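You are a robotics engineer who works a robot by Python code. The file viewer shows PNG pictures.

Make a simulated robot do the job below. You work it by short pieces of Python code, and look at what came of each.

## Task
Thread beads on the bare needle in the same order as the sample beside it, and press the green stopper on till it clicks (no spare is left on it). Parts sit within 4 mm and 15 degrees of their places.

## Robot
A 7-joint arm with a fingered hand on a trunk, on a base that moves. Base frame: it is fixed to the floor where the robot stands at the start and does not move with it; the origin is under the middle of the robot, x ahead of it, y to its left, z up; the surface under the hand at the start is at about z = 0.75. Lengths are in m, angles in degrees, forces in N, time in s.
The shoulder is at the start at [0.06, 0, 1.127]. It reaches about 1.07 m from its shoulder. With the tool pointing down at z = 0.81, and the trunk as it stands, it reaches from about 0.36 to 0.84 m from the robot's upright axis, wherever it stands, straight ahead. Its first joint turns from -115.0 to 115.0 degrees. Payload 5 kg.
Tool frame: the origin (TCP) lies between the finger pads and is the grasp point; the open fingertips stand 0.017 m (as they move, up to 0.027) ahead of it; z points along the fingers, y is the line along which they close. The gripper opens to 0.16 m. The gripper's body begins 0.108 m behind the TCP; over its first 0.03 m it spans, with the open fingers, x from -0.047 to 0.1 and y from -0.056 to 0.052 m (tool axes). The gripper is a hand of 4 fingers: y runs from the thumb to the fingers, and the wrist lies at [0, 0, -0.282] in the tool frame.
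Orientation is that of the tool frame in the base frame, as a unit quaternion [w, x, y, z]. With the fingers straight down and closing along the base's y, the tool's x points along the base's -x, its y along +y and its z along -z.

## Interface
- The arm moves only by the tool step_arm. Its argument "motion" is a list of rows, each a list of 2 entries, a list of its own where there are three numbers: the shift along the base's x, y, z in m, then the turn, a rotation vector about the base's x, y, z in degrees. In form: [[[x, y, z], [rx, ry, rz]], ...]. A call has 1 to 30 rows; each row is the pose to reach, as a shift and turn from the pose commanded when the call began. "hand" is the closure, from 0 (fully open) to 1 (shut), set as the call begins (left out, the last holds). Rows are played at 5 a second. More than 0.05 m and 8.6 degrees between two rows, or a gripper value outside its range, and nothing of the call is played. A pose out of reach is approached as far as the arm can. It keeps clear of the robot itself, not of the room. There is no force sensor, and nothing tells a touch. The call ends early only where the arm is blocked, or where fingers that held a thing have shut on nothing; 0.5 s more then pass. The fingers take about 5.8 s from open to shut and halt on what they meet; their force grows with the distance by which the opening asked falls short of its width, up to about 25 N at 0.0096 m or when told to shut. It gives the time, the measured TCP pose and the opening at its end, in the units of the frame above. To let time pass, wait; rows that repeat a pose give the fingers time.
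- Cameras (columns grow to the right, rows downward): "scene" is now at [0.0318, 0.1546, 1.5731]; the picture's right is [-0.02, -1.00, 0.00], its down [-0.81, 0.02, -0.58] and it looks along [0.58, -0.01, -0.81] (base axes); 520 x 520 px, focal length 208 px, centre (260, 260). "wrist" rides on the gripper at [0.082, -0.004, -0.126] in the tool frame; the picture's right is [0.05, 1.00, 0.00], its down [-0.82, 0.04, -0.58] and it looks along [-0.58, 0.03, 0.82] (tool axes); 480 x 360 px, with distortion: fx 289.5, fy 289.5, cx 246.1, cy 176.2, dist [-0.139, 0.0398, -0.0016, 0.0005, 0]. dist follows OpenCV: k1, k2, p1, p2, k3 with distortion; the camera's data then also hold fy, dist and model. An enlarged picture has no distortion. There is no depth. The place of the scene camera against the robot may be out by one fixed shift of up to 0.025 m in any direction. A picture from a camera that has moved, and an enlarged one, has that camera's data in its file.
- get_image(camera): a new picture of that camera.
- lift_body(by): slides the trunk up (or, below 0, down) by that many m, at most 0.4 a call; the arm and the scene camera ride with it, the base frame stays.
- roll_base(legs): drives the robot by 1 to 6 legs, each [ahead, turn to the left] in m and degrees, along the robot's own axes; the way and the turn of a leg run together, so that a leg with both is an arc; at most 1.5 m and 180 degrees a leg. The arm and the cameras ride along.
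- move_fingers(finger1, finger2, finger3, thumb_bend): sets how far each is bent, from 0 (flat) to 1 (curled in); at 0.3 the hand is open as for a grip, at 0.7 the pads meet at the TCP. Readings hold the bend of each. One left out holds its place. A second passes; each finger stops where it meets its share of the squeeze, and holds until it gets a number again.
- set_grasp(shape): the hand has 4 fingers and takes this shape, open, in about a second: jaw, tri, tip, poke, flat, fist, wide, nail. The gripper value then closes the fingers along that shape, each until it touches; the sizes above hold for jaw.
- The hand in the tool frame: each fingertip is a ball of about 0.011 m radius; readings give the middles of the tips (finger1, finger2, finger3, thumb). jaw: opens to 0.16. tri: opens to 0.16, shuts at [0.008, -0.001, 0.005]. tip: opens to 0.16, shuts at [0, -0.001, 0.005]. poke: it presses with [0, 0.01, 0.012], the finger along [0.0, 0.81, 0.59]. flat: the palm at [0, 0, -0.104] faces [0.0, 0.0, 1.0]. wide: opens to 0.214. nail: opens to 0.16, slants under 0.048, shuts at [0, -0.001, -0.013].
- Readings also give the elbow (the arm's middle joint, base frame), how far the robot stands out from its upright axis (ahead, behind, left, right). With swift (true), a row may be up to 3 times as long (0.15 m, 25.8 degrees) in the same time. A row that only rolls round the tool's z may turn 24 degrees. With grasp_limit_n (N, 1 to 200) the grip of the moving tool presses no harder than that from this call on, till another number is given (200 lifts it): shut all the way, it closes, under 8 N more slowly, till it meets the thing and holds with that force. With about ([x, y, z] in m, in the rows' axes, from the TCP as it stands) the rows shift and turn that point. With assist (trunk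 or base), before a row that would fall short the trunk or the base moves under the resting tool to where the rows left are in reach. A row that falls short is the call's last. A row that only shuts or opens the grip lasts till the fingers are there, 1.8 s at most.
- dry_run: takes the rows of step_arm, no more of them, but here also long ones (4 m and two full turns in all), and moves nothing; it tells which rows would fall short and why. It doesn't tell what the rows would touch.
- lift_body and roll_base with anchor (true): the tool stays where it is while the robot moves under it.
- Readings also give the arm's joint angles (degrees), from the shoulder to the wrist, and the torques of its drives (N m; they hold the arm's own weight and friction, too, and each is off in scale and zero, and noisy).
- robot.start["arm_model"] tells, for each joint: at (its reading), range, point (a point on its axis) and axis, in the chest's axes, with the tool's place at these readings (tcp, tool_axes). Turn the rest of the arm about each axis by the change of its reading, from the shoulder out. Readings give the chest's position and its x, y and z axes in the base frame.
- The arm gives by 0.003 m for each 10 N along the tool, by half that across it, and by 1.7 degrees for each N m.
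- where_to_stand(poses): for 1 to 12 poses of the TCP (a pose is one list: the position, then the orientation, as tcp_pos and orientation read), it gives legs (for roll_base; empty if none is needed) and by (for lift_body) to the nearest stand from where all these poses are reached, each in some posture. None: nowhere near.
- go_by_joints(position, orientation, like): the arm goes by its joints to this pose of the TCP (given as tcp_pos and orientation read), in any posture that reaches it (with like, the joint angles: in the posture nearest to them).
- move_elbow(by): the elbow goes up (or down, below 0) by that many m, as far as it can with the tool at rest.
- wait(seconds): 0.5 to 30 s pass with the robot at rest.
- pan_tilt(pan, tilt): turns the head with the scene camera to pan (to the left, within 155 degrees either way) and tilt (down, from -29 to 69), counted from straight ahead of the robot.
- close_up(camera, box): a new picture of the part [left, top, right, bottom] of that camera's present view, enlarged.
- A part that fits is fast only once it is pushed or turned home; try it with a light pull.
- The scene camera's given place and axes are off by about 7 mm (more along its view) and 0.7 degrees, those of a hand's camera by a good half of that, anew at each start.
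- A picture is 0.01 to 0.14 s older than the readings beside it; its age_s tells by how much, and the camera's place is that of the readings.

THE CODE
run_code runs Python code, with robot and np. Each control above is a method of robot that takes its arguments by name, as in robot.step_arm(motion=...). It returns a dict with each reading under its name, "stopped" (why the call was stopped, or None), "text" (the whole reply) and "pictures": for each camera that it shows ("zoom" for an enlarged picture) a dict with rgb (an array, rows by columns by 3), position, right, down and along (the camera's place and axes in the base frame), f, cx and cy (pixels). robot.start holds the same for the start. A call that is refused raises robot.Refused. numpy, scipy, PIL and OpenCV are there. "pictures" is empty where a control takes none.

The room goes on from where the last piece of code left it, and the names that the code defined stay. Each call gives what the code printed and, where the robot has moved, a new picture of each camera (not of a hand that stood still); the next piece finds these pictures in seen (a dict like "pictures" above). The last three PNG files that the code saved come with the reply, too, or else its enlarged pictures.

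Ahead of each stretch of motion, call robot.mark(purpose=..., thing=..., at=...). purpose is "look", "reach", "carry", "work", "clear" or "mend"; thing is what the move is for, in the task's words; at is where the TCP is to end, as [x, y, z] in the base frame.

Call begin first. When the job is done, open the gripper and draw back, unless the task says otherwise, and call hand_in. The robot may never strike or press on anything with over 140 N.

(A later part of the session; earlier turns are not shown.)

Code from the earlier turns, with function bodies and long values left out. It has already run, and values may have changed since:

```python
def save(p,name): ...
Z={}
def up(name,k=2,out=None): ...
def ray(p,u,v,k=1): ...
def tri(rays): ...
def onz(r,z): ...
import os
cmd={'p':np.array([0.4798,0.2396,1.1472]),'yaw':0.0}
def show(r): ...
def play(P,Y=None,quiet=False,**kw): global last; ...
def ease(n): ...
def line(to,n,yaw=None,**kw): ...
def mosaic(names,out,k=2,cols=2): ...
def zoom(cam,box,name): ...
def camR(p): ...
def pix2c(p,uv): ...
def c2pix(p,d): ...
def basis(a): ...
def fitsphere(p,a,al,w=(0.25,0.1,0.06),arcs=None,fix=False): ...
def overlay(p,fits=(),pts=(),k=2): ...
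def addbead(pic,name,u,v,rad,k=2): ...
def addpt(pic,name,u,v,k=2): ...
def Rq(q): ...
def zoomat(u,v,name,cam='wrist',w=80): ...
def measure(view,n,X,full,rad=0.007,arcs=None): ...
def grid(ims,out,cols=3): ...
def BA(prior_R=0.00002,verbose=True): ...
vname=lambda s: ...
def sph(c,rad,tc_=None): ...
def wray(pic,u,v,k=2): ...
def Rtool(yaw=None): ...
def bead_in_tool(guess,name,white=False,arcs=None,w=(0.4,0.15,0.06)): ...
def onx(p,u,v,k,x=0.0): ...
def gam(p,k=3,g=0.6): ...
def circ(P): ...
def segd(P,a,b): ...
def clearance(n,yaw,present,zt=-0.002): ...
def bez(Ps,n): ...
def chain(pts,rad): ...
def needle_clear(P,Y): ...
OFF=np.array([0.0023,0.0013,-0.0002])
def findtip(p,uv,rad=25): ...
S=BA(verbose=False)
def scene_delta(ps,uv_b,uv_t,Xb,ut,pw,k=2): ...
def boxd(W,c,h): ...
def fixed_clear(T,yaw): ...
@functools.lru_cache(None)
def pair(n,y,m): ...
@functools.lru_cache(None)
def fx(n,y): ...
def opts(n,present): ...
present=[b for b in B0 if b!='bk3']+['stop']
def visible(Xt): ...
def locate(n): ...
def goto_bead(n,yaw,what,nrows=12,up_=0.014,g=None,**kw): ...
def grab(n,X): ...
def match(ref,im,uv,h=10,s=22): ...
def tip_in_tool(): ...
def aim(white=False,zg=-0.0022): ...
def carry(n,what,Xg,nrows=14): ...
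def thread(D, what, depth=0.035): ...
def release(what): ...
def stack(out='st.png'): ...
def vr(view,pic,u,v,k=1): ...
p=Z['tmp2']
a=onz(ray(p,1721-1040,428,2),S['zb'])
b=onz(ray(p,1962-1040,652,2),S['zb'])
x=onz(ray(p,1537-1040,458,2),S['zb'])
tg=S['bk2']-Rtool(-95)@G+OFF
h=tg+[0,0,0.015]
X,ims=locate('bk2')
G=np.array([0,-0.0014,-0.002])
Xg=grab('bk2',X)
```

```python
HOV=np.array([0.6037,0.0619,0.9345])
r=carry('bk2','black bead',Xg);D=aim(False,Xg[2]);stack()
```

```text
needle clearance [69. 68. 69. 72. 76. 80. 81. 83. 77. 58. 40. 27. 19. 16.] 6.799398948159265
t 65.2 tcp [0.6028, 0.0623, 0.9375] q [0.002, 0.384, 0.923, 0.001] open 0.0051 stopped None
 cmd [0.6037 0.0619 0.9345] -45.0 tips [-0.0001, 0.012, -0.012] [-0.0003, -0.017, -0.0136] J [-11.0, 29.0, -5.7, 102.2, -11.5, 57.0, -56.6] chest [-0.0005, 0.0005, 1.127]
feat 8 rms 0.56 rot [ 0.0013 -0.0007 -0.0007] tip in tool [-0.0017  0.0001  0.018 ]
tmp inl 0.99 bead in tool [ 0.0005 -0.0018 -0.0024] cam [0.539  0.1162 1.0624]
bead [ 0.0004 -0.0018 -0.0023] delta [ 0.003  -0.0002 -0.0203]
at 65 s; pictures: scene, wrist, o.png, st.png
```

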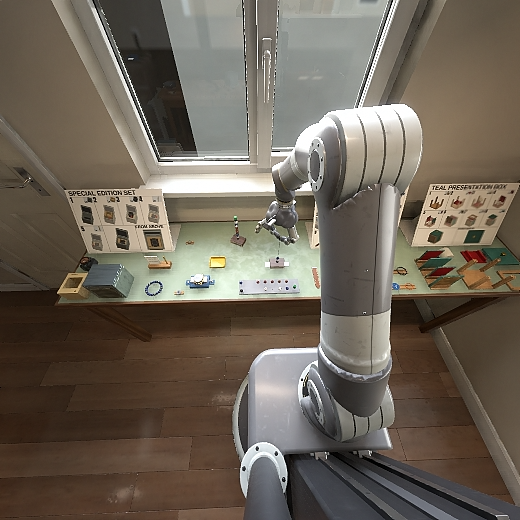

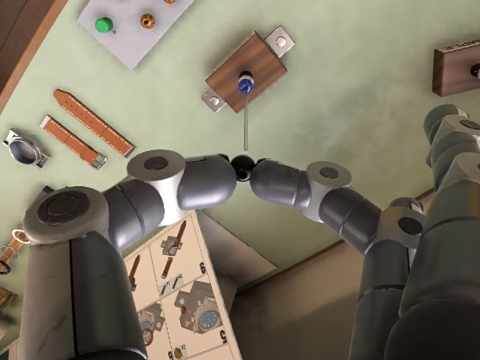

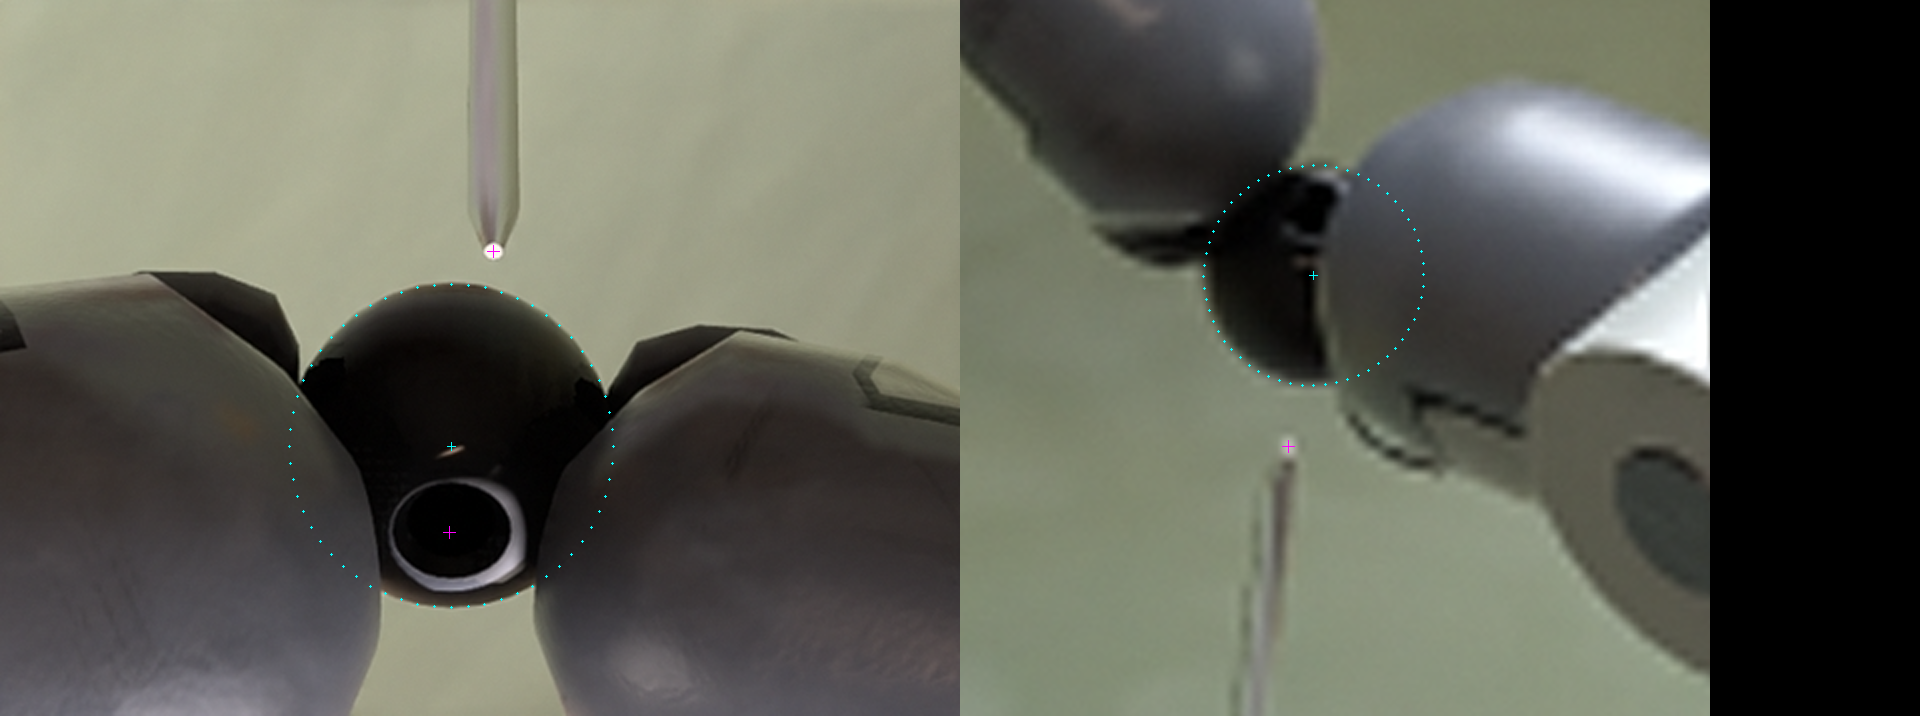

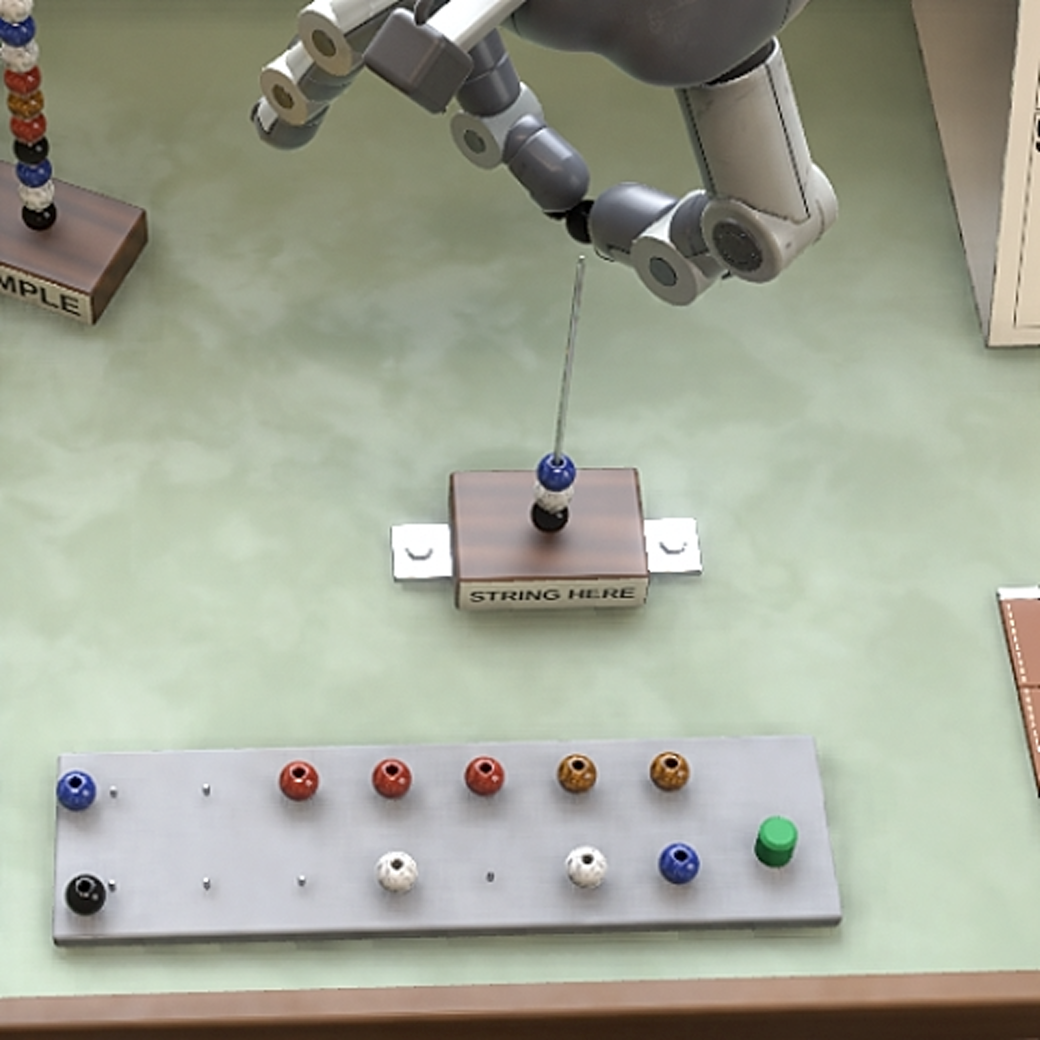

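```python
D=aim(False,Xg[2])
def nudge(D):
    return line(cmd['p']+[D[0],D[1],min(0,D[2]+0.0162)],2,quiet=True)
nudge(D);D=aim(False,Xg[2])
```

```text
feat 8 rms 0.57 rot [ 0.0013 -0.0007 -0.0007] tip in tool [-0.0017  0.0001  0.018 ]
tmp inl 0.99 bead in tool [ 0.0006 -0.0018 -0.0024] cam [0.539  0.1162 1.0624]
bead [ 0.0004 -0.0018 -0.0023] delta [ 0.003  -0.0002 -0.0203]
feat 8 rms 0.32 rot [ 0.0007 -0.0015 -0.0014] tip in tool [ 0.001  -0.0027  0.0127]
tmp inl 0.98 bead in tool [ 0.0006 -0.0019 -0.0025] cam [0.5431 0.1154 1.0552]
bead [ 0.0004 -0.0019 -0.0023] delta [-0.0009 -0.0002 -0.015 ]
at 66 s; pictures: scene, wrist, o.png
```

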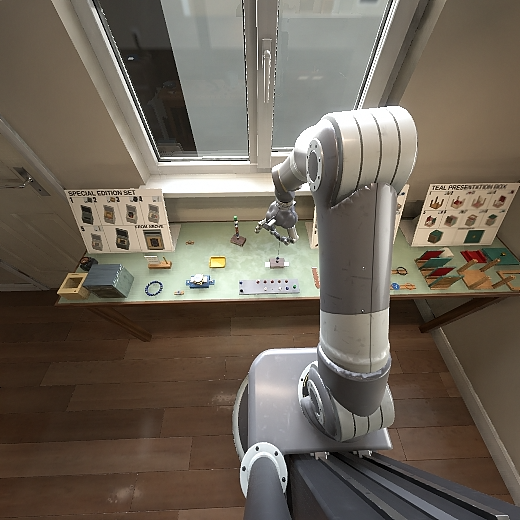

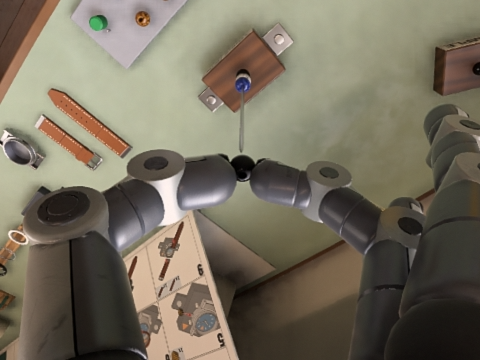

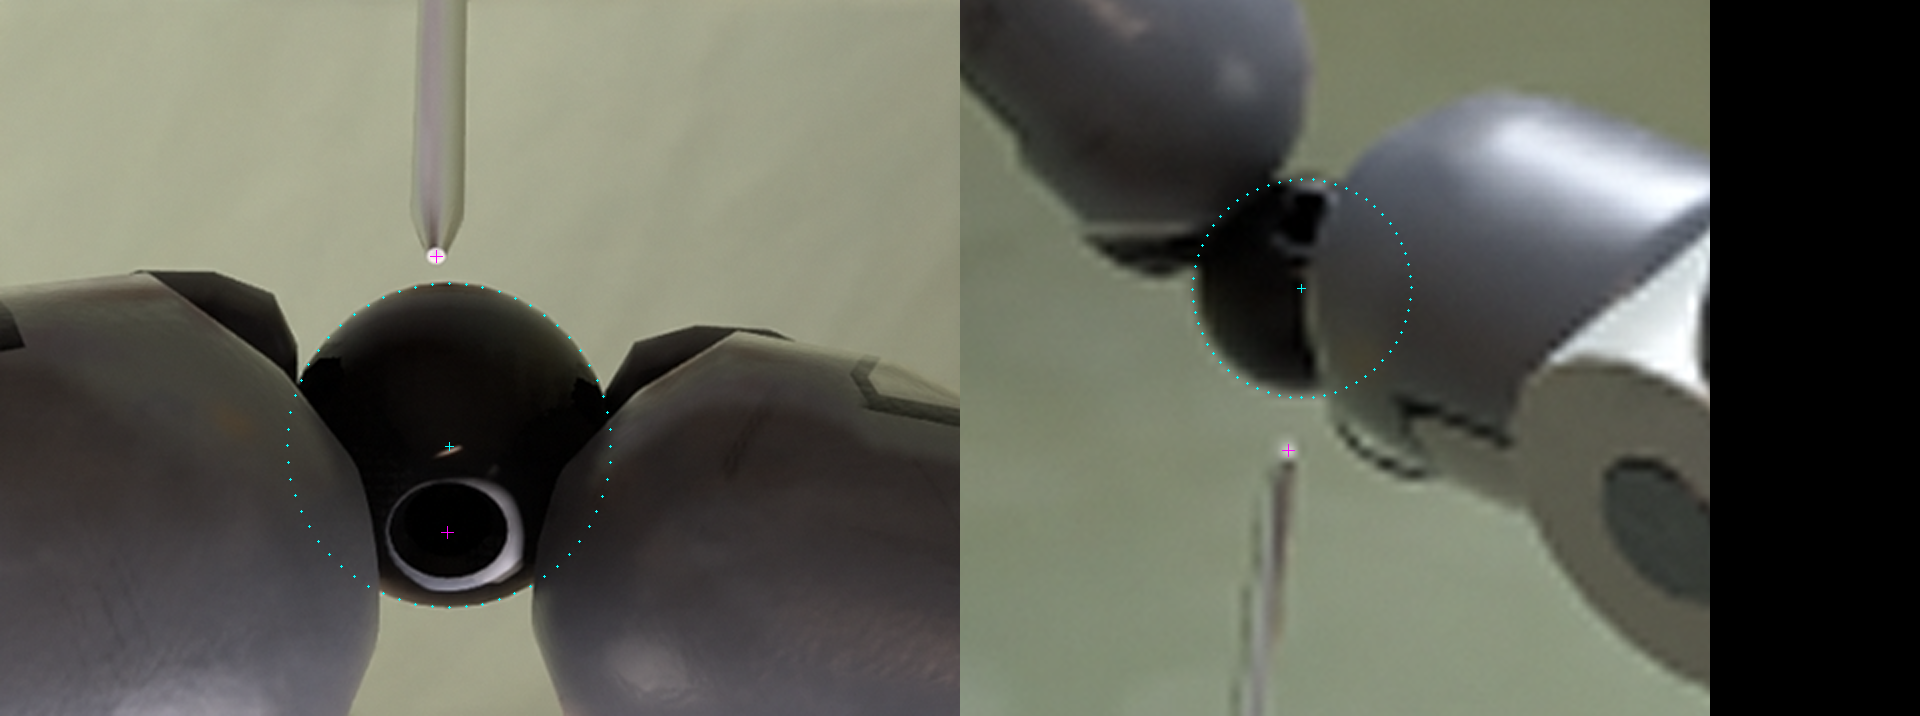

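```python
thread(D,'black bead',0.024)
```

```text
t 67.7 tcp [0.6038, 0.0614, 0.8924] q [0.002, 0.384, 0.923, 0.0] open 0.0051 stopped None
 cmd [0.6058 0.0614 0.8915] -45.0 tips [-0.0001, 0.012, -0.012] [-0.0003, -0.017, -0.0136] J [-10.4, 33.2, -5.1, 102.8, -9.4, 51.3, -55.2] chest [-0.0, 0.0006, 1.127]
[2.47, -25.26, -2.33, -8.37, -0.1, 0.08, 0.36]
at 68 s; pictures: scene, wrist, o.png
```

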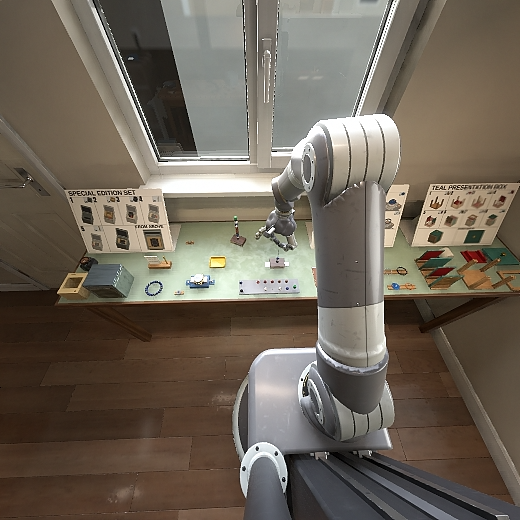

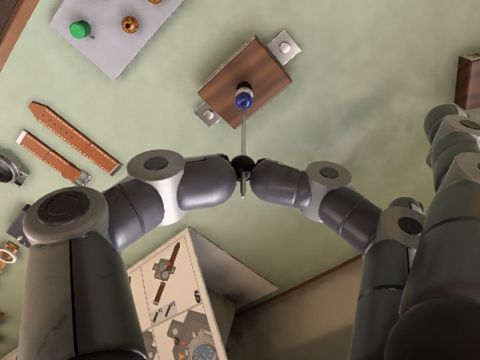

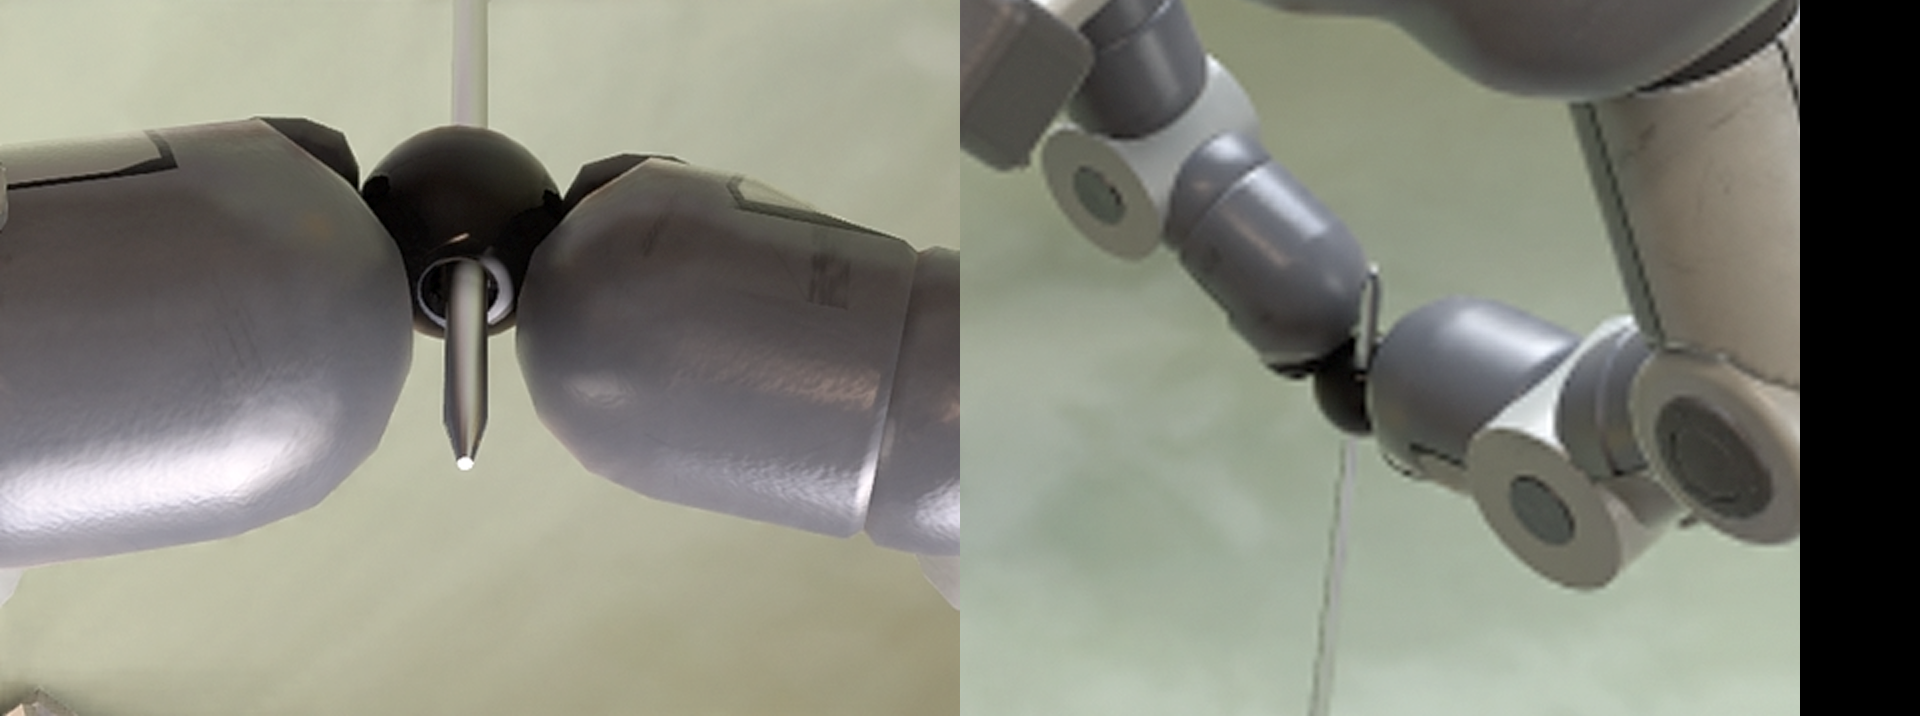

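```python
release('black bead')
r=goto_bead('red2',-46,'red bead')
X,ims=locate('red2');grid(ims,'p1.png',4)
```

```text
needle clearance [-5. -4.  5. 21. 41. 54. 53. 50. 45. 36. 30. 28.] dyaw 0.1750457968654615
t 72.0 tcp [0.5028, 0.1245, 0.7762] q [0.001, 0.392, 0.92, 0.0] open 0.0203 stopped None
 cmd [0.5022 0.1237 0.7753] -46.0 tips [0.0005, 0.0208, -0.0111] [0.0, -0.0236, -0.0142] J [-19.2, 38.6, -3.9, 119.0, -0.7, 26.1, -39.7] chest [-0.0003, 0.0005, 1.1273]
locate red2 ['red2', 'red1', 'wh1', 'amb2'] pose err [ 0.0005  0.0016  0.0001 -0.0012 -0.0021  0.0008] rms 0.55 X [-0.0007 -0.0029  0.0121]
at 72 s; pictures: scene, wrist, p1.png
```

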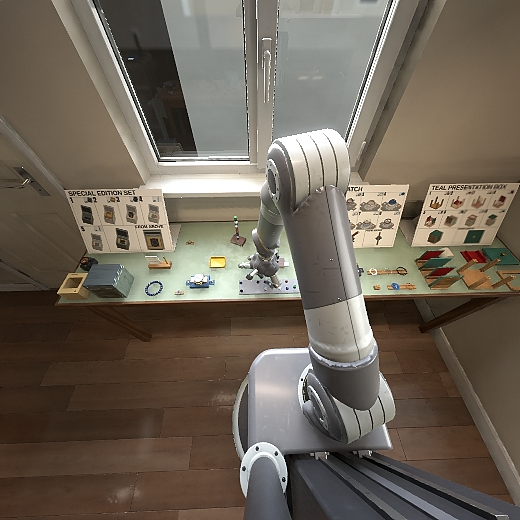

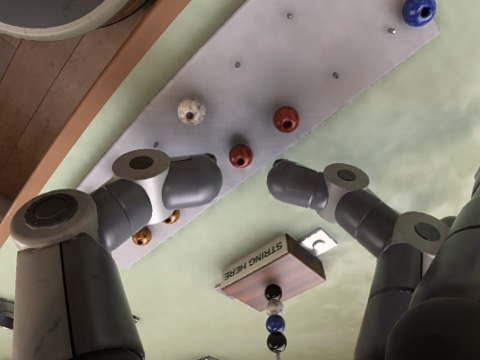

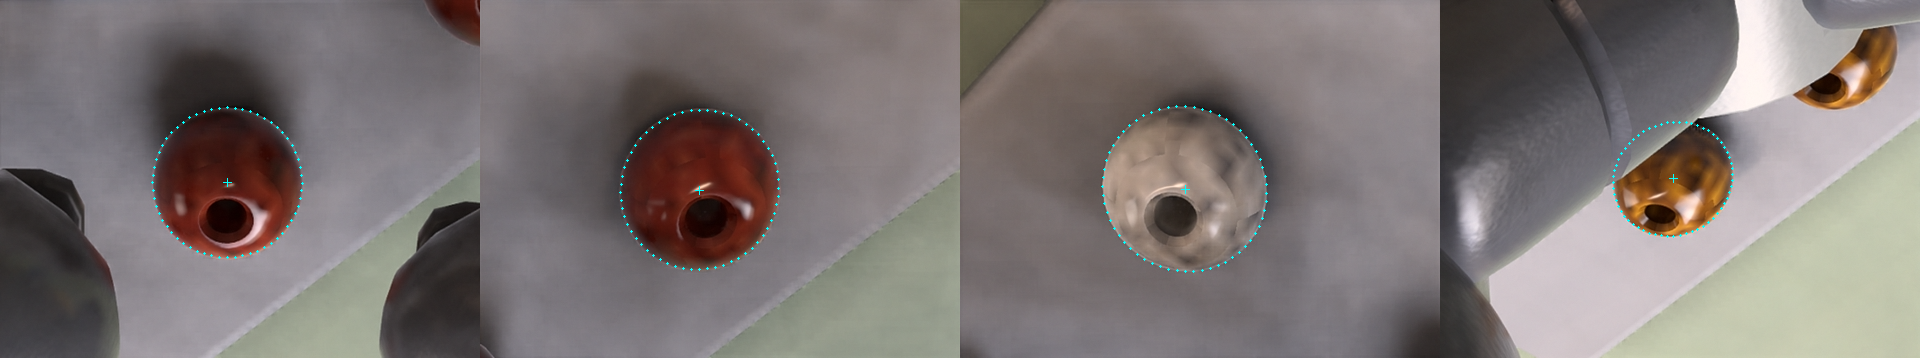

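```python
Xg=grab('red2',X)
```

```text
locate red2 ['red2', 'red1', 'wh1', 'amb1', 'amb2'] pose err [-0.      0.0003 -0.0001 -0.0038 -0.0011  0.0005] rms 0.54 X [ 0.0006 -0.0001 -0.0022]
t 74.6 tcp [0.5004, 0.1238, 0.7629] q [0.002, 0.391, 0.92, 0.0] open 0.0048 stopped None
 cmd [0.5017 0.1221 0.7612] -46.0 tips [-0.0001, 0.0124, -0.0106] [0.0003, -0.0168, -0.0142] J [-18.7, 40.3, -3.5, 118.9, -0.2, 24.1, -39.5] chest [-0.0002, 0.0005, 1.1273]
[[0.03, 0.114, -0.006], [-0.0001, 0.0124, -0.0106], [-0.0308, 0.1134, -0.0064], [0.0003, -0.0168, -0.0142]]
at 75 s; pictures: scene, wrist, o.png
```

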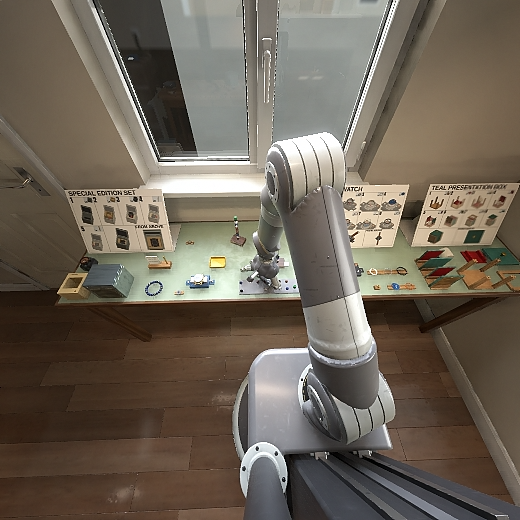

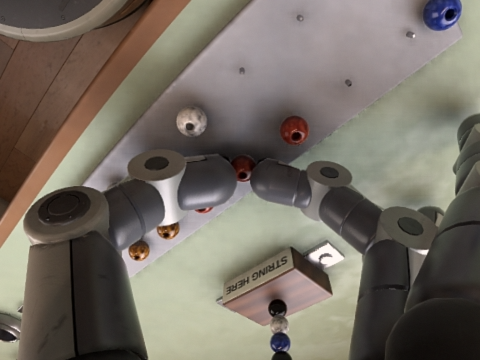

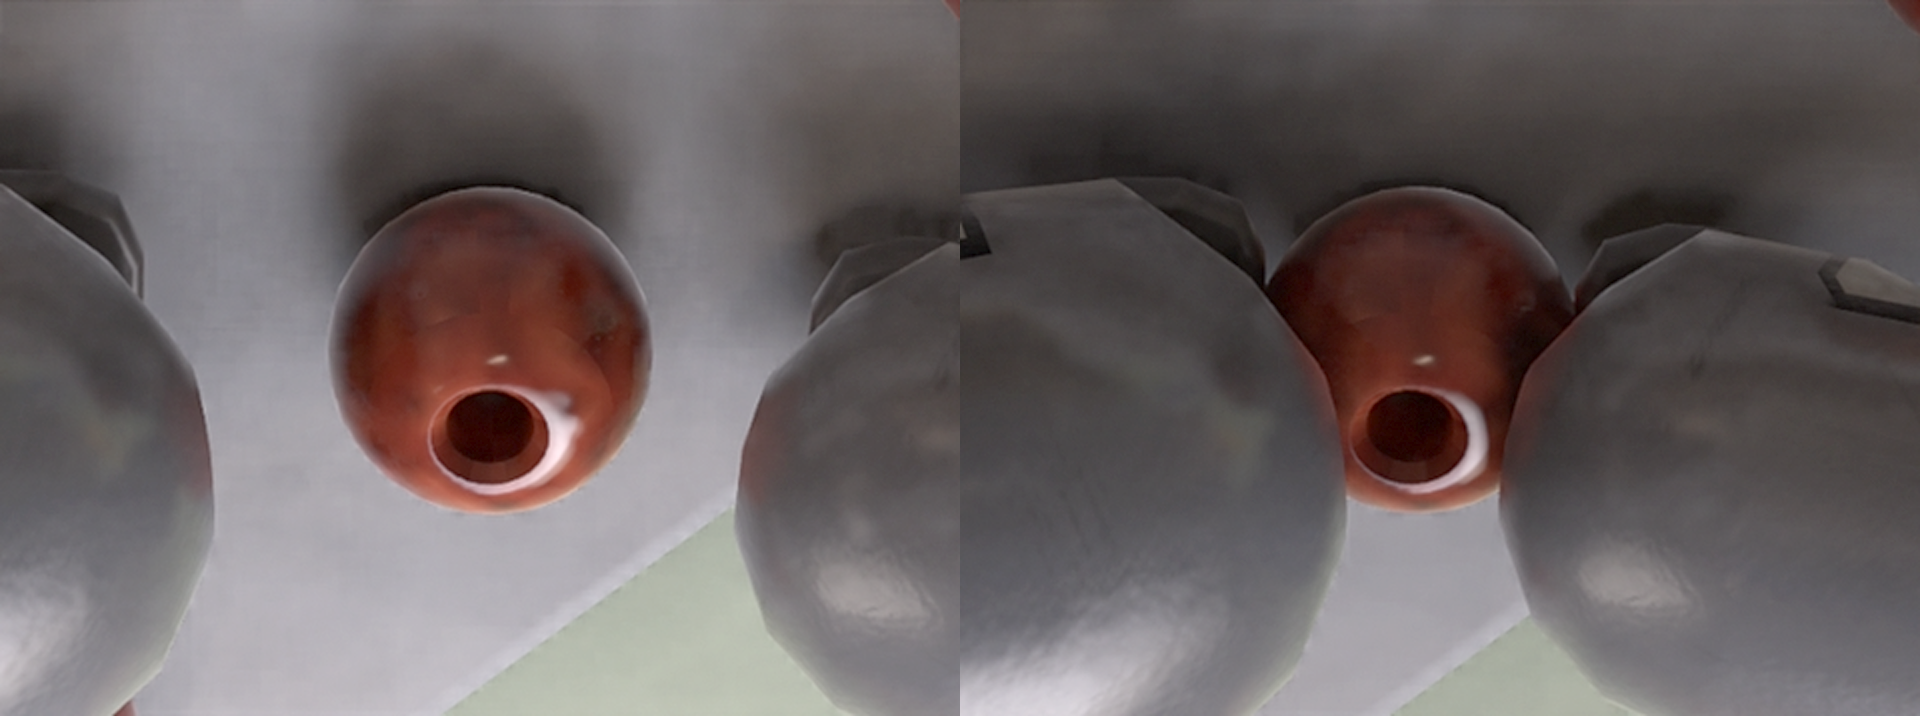

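```python
HOV=np.array([0.6046,0.0622,0.9345])
r=carry('red2','red bead',Xg);D=aim(False,Xg[2])
```

```text
needle clearance [24. 26. 31. 42. 51. 61. 72. 72. 61. 50. 38. 27. 19. 16.] 0.13598797896318615
t 77.8 tcp [0.6039, 0.0629, 0.9359] q [-0.001, 0.383, 0.924, 0.001] open 0.0043 stopped None
 cmd [0.6051 0.0617 0.9345] -45.0 tips [-0.0001, 0.0124, -0.0106] [-0.0001, -0.0172, -0.0132] J [-12.4, 29.7, -7.5, 101.1, -10.4, 57.8, -57.7] chest [-0.0003, 0.0008, 1.1269]
feat 8 rms 0.59 rot [ 0.0014  0.0026 -0.0012] tip in tool [ 0.0002 -0.0037  0.0174]
tmp inl 0.97 bead in tool [ 0.0005 -0.0019 -0.0023] cam [0.5444 0.118  1.0616]
bead [ 0.0006 -0.0019 -0.0024] delta [-0.0009 -0.0016 -0.0199]
at 78 s; pictures: scene, wrist, o.png
```

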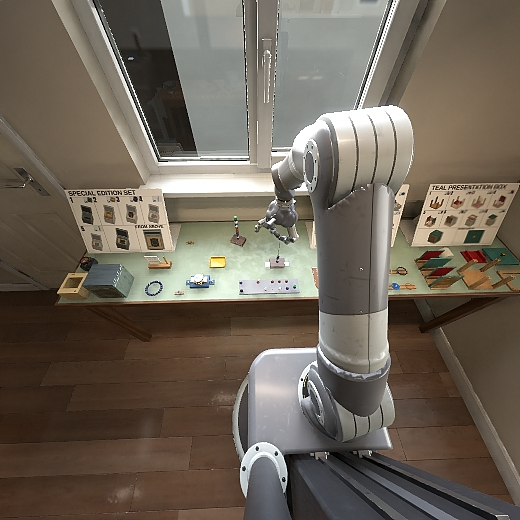

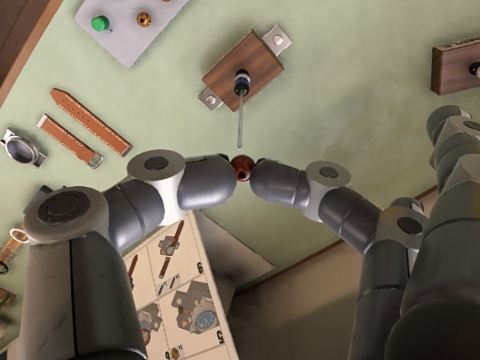

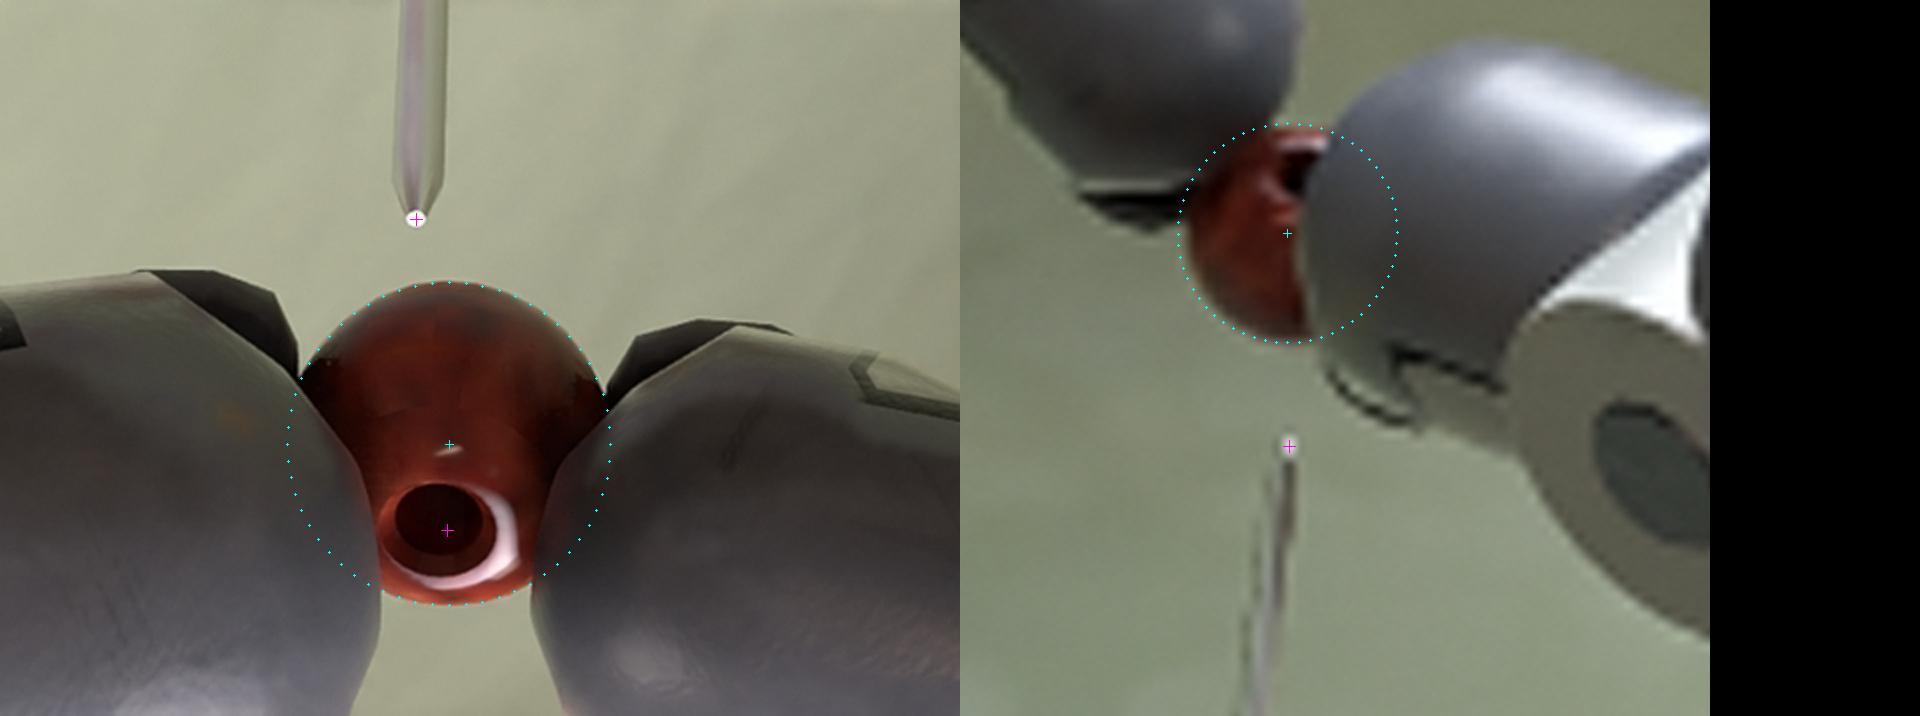

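```python
def finish(D,what,white=False,depth=0.022):
    if np.hypot(D[0],D[1]+0.0004)>0.0012:
        nudge(D*[0.75,0.6,1]);D=aim(white,Xg[2]);os.replace('o.png','o1.png')
    if np.hypot(D[0],D[1]+0.0002)>0.0013: print('still off');return D
    thread(D*[0.8,0.8,1]+[0,0.0003,0],what,depth);return D
D=finish(D,'red bead')
```

```text
feat 8 rms 0.23 rot [ 0.0012  0.0016 -0.0019] tip in tool [ 0.0004 -0.0023  0.0133]
tmp inl 0.98 bead in tool [ 0.0005 -0.0019 -0.0023] cam [0.5416 0.116  1.0584]
bead [ 0.0006 -0.0019 -0.0024] delta [-0.0001 -0.0005 -0.0158]
t 80.2 tcp [0.6041, 0.06, 0.895] q [0.0, 0.383, 0.924, -0.001] open 0.0044 stopped None
 cmd [0.6043 0.0606 0.8931] -45.0 tips [-0.0001, 0.0124, -0.0106] [0.0002, -0.0166, -0.0138] J [-11.7, 33.4, -6.8, 102.5, -8.2, 51.8, -56.4] chest [-0.0002, 0.0005, 1.127]
[2.22, -24.61, -1.45, -9.34, 0.04, -0.16, 0.39]
at 80 s; pictures: scene, wrist, o1.png, o.png
```

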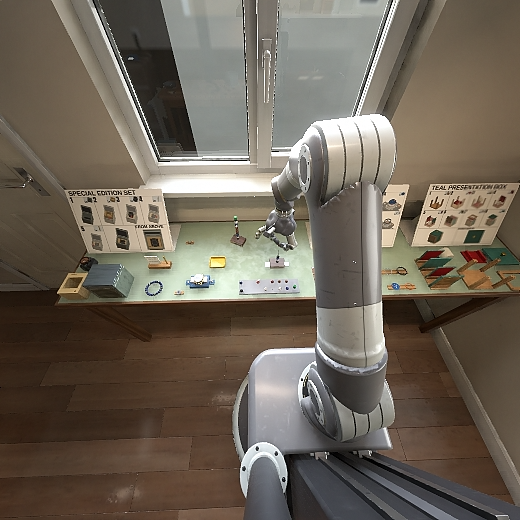

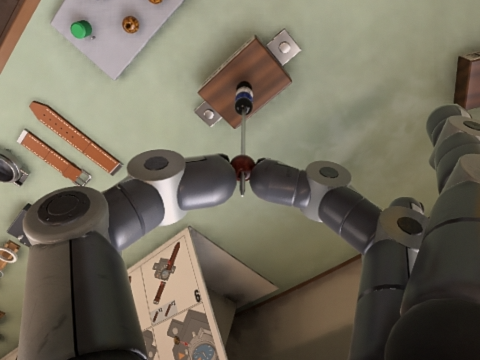

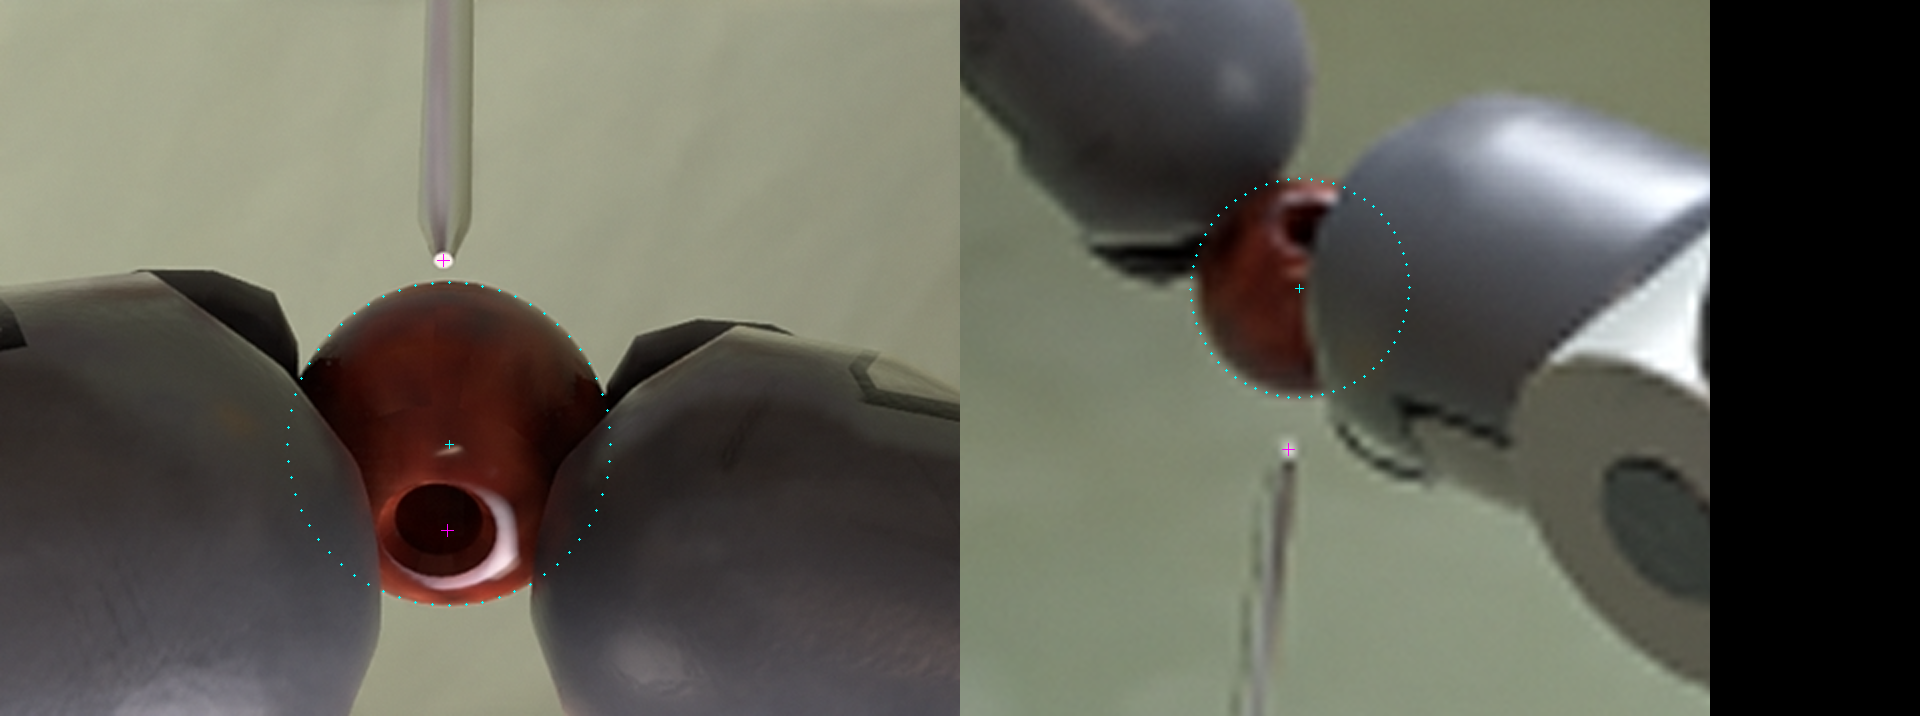

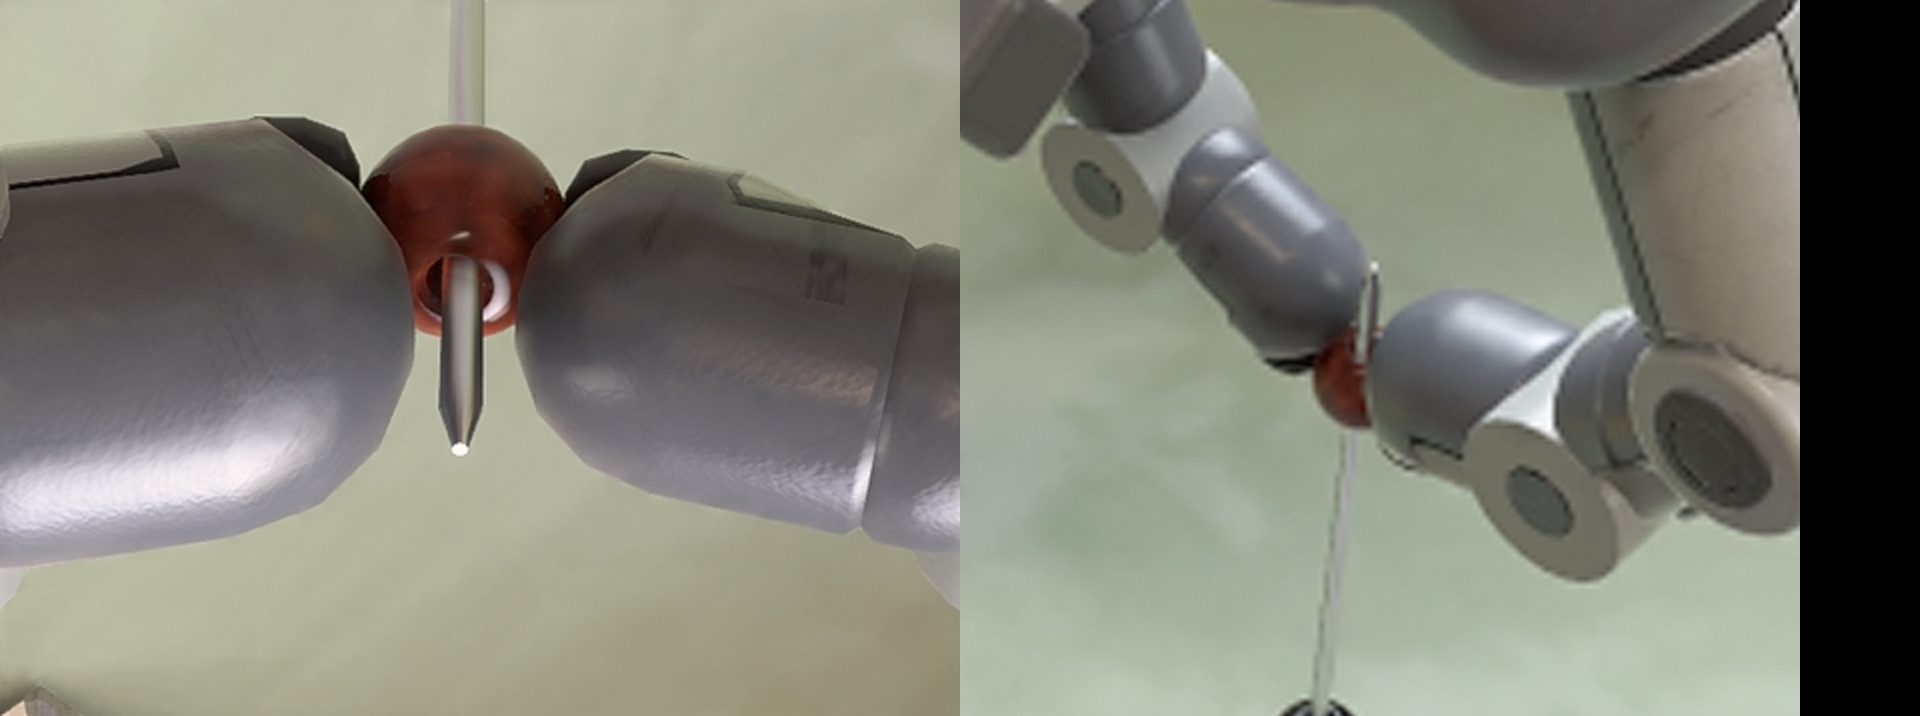

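```python
pair.cache_clear();fx.cache_clear()
for n in ['amb1','amb2']:
    print(n,[(o[1],tuple(o[2]),tuple(o[3])) for o in sorted(opts(n,present),key=lambda o:o[1])].__repr__().replace('np.float64',''))
def trap(n,a,b,ramp=2.5):
    t=np.linspace(0,n,n*20+1);v=np.clip(np.minimum((t-a)/ramp,(b-t)/ramp),0,1);s=np.cumsum(v);return (s/s[-1])[20::20]
n='amb1';yaw=57;nrows=18
tg=np.r_[S[n][:2],S['zb']]-Rtool(yaw)@G+OFF;h=tg+[0,0,0.015];p0=cmd['p']
P=bez([p0,p0+Rtool()@[0.05,0,0],np.r_[h[0]-0.01,h[1]+0.01,0.885],np.r_[h[:2],0.85],h],nrows);Y=-45+(yaw+45)*trap(nrows,1,16)
print(needle_clear(P,Y),abs(np.diff(Y)).max());print(np.c_[P,Y])
print(robot.dry_run(motion=[[list(map(float,p-cmd['p'])),[0,0,float(y+45)]] for p,y in zip(P,Y)])['text'])
```

```text
amb1 [(57, ((5.0), (5.1), (9.5)), ((20.0), (17.0), (36.0), (-0.0))), (59, ((4.2), (4.1), (11.0)), ((20.0), (16.0), (36.0), (2.0))), (61, ((3.4), (3.3), (12.7)), ((20.0), (16.0), (35.0), (5.0))), (63, ((2.6), (2.6), (14.5)), ((20.0), (15.0), (34.0), (7.0))), (65, ((1.9), (1.7), (16.5)), ((20.0), (14.0), (33.0), (10.0)))]
amb2 [(59, ((1.8), (0.7), (17.9)), ((26.0), (27.0), (36.0), (2.0))), (61, ((2.5), (0.7), (21.1)), ((26.0), (25.0), (35.0), (5.0))), (63, ((2.2), (0.7), (24.3)), ((26.0), (24.0), (34.0), (8.0))), (65, ((1.5), (0.7), (27.5)), ((26.0), (22.0), (34.0), (10.0)))]
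[-3. -3. -1.  5. 13. 23. 35. 47. 56. 53. 47. 41. 35. 31. 28. 27. 26. 26.] 8.16000000000001
[[  0.6031   0.0618   0.8931 -45.    ]
 [  0.5993   0.065    0.893  -43.2864]
 [  0.5927   0.0691   0.8928 -38.3088]
 [  0.5834   0.0731   0.8922 -30.516 ]
 [  0.5716   0.0761   0.8909 -22.356 ]
 [  0.5581   0.0774   0.8885 -14.196 ]
 [  0.5436   0.0769   0.8846  -6.036 ]
 [  0.5292   0.0748   0.8783   2.124 ]
 [  0.5166   0.0713   0.8689  10.284 ]
 [  0.5074   0.0674   0.8562  18.444 ]
 [  0.5024   0.0641   0.8416  26.604 ]
 [  0.5003   0.0619   0.8269  34.764 ]
 [  0.4997   0.0606   0.8131  42.924 ]
 [  0.4996   0.0599   0.8009  50.6352]
 [  0.4998   0.0596   0.7908  55.4496]
 [  0.4998   0.0594   0.783   57.    ]
 [  0.4999   0.0594   0.778   57.    ]
 [  0.4999   0.0594   0.7763  57.    ]]
every row is in reach
fingertips at the last pose, as now bent (base frame): [[0.398, 0.089, 0.775], [0.489, 0.066, 0.788], [0.431, 0.139, 0.775], [0.514, 0.05, 0.791]]
at 80 s; pictures: scene, wrist
```

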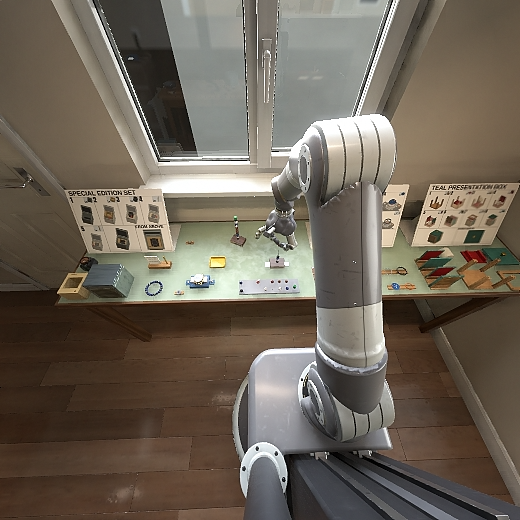

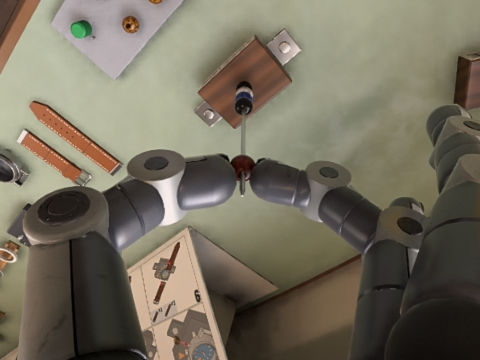

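```python
release('red bead')
n='amb1';yaw=60;nrows=18
tg=np.r_[S[n][:2],S['zb']]-Rtool(yaw)@G+OFF;h=tg+[0,0,0.015];p0=cmd['p']
P=bez([p0,p0+Rtool()@[0.05,0,0],np.r_[h[0]-0.01,h[1]+0.01,0.885],np.r_[h[:2],0.85],h],nrows);Y=-45+(yaw+45)*trap(nrows,1,16.3)
print(needle_clear(P,Y),abs(np.diff(Y)).max())
robot.mark(purpose='reach',thing='amber bead',at=list(map(float,tg)))
r=play(P,Y)
X,ims=locate('amb1');grid(ims,'p1.png',4)
```

```text
[-3. -3. -1.  5. 13. 23. 35. 47. 56. 53. 48. 41. 35. 31. 28. 27. 26. 26.] 8.203125
t 85.7 tcp [0.4986, 0.0588, 0.7774] q [-0.001, -0.5, 0.866, -0.002] open 0.0213 stopped None
 cmd [0.4998 0.0593 0.7763] 60.0 tips [-0.0001, 0.0211, -0.0124] [-0.0004, -0.023, -0.0141] J [4.4, 37.9, 13.6, 121.8, -29.1, 26.3, -129.2] chest [0.0003, 0.0004, 1.1269]
locate amb1 ['amb1', 'amb2', 'wh3', 'blue3', 'red1', 'blue1'] pose err [-0.0001 -0.0004  0.0014 -0.0008  0.0006  0.0014] rms 0.39 X [-0.0004 -0.0013  0.0144]
at 86 s; pictures: scene, wrist, p1.png
```

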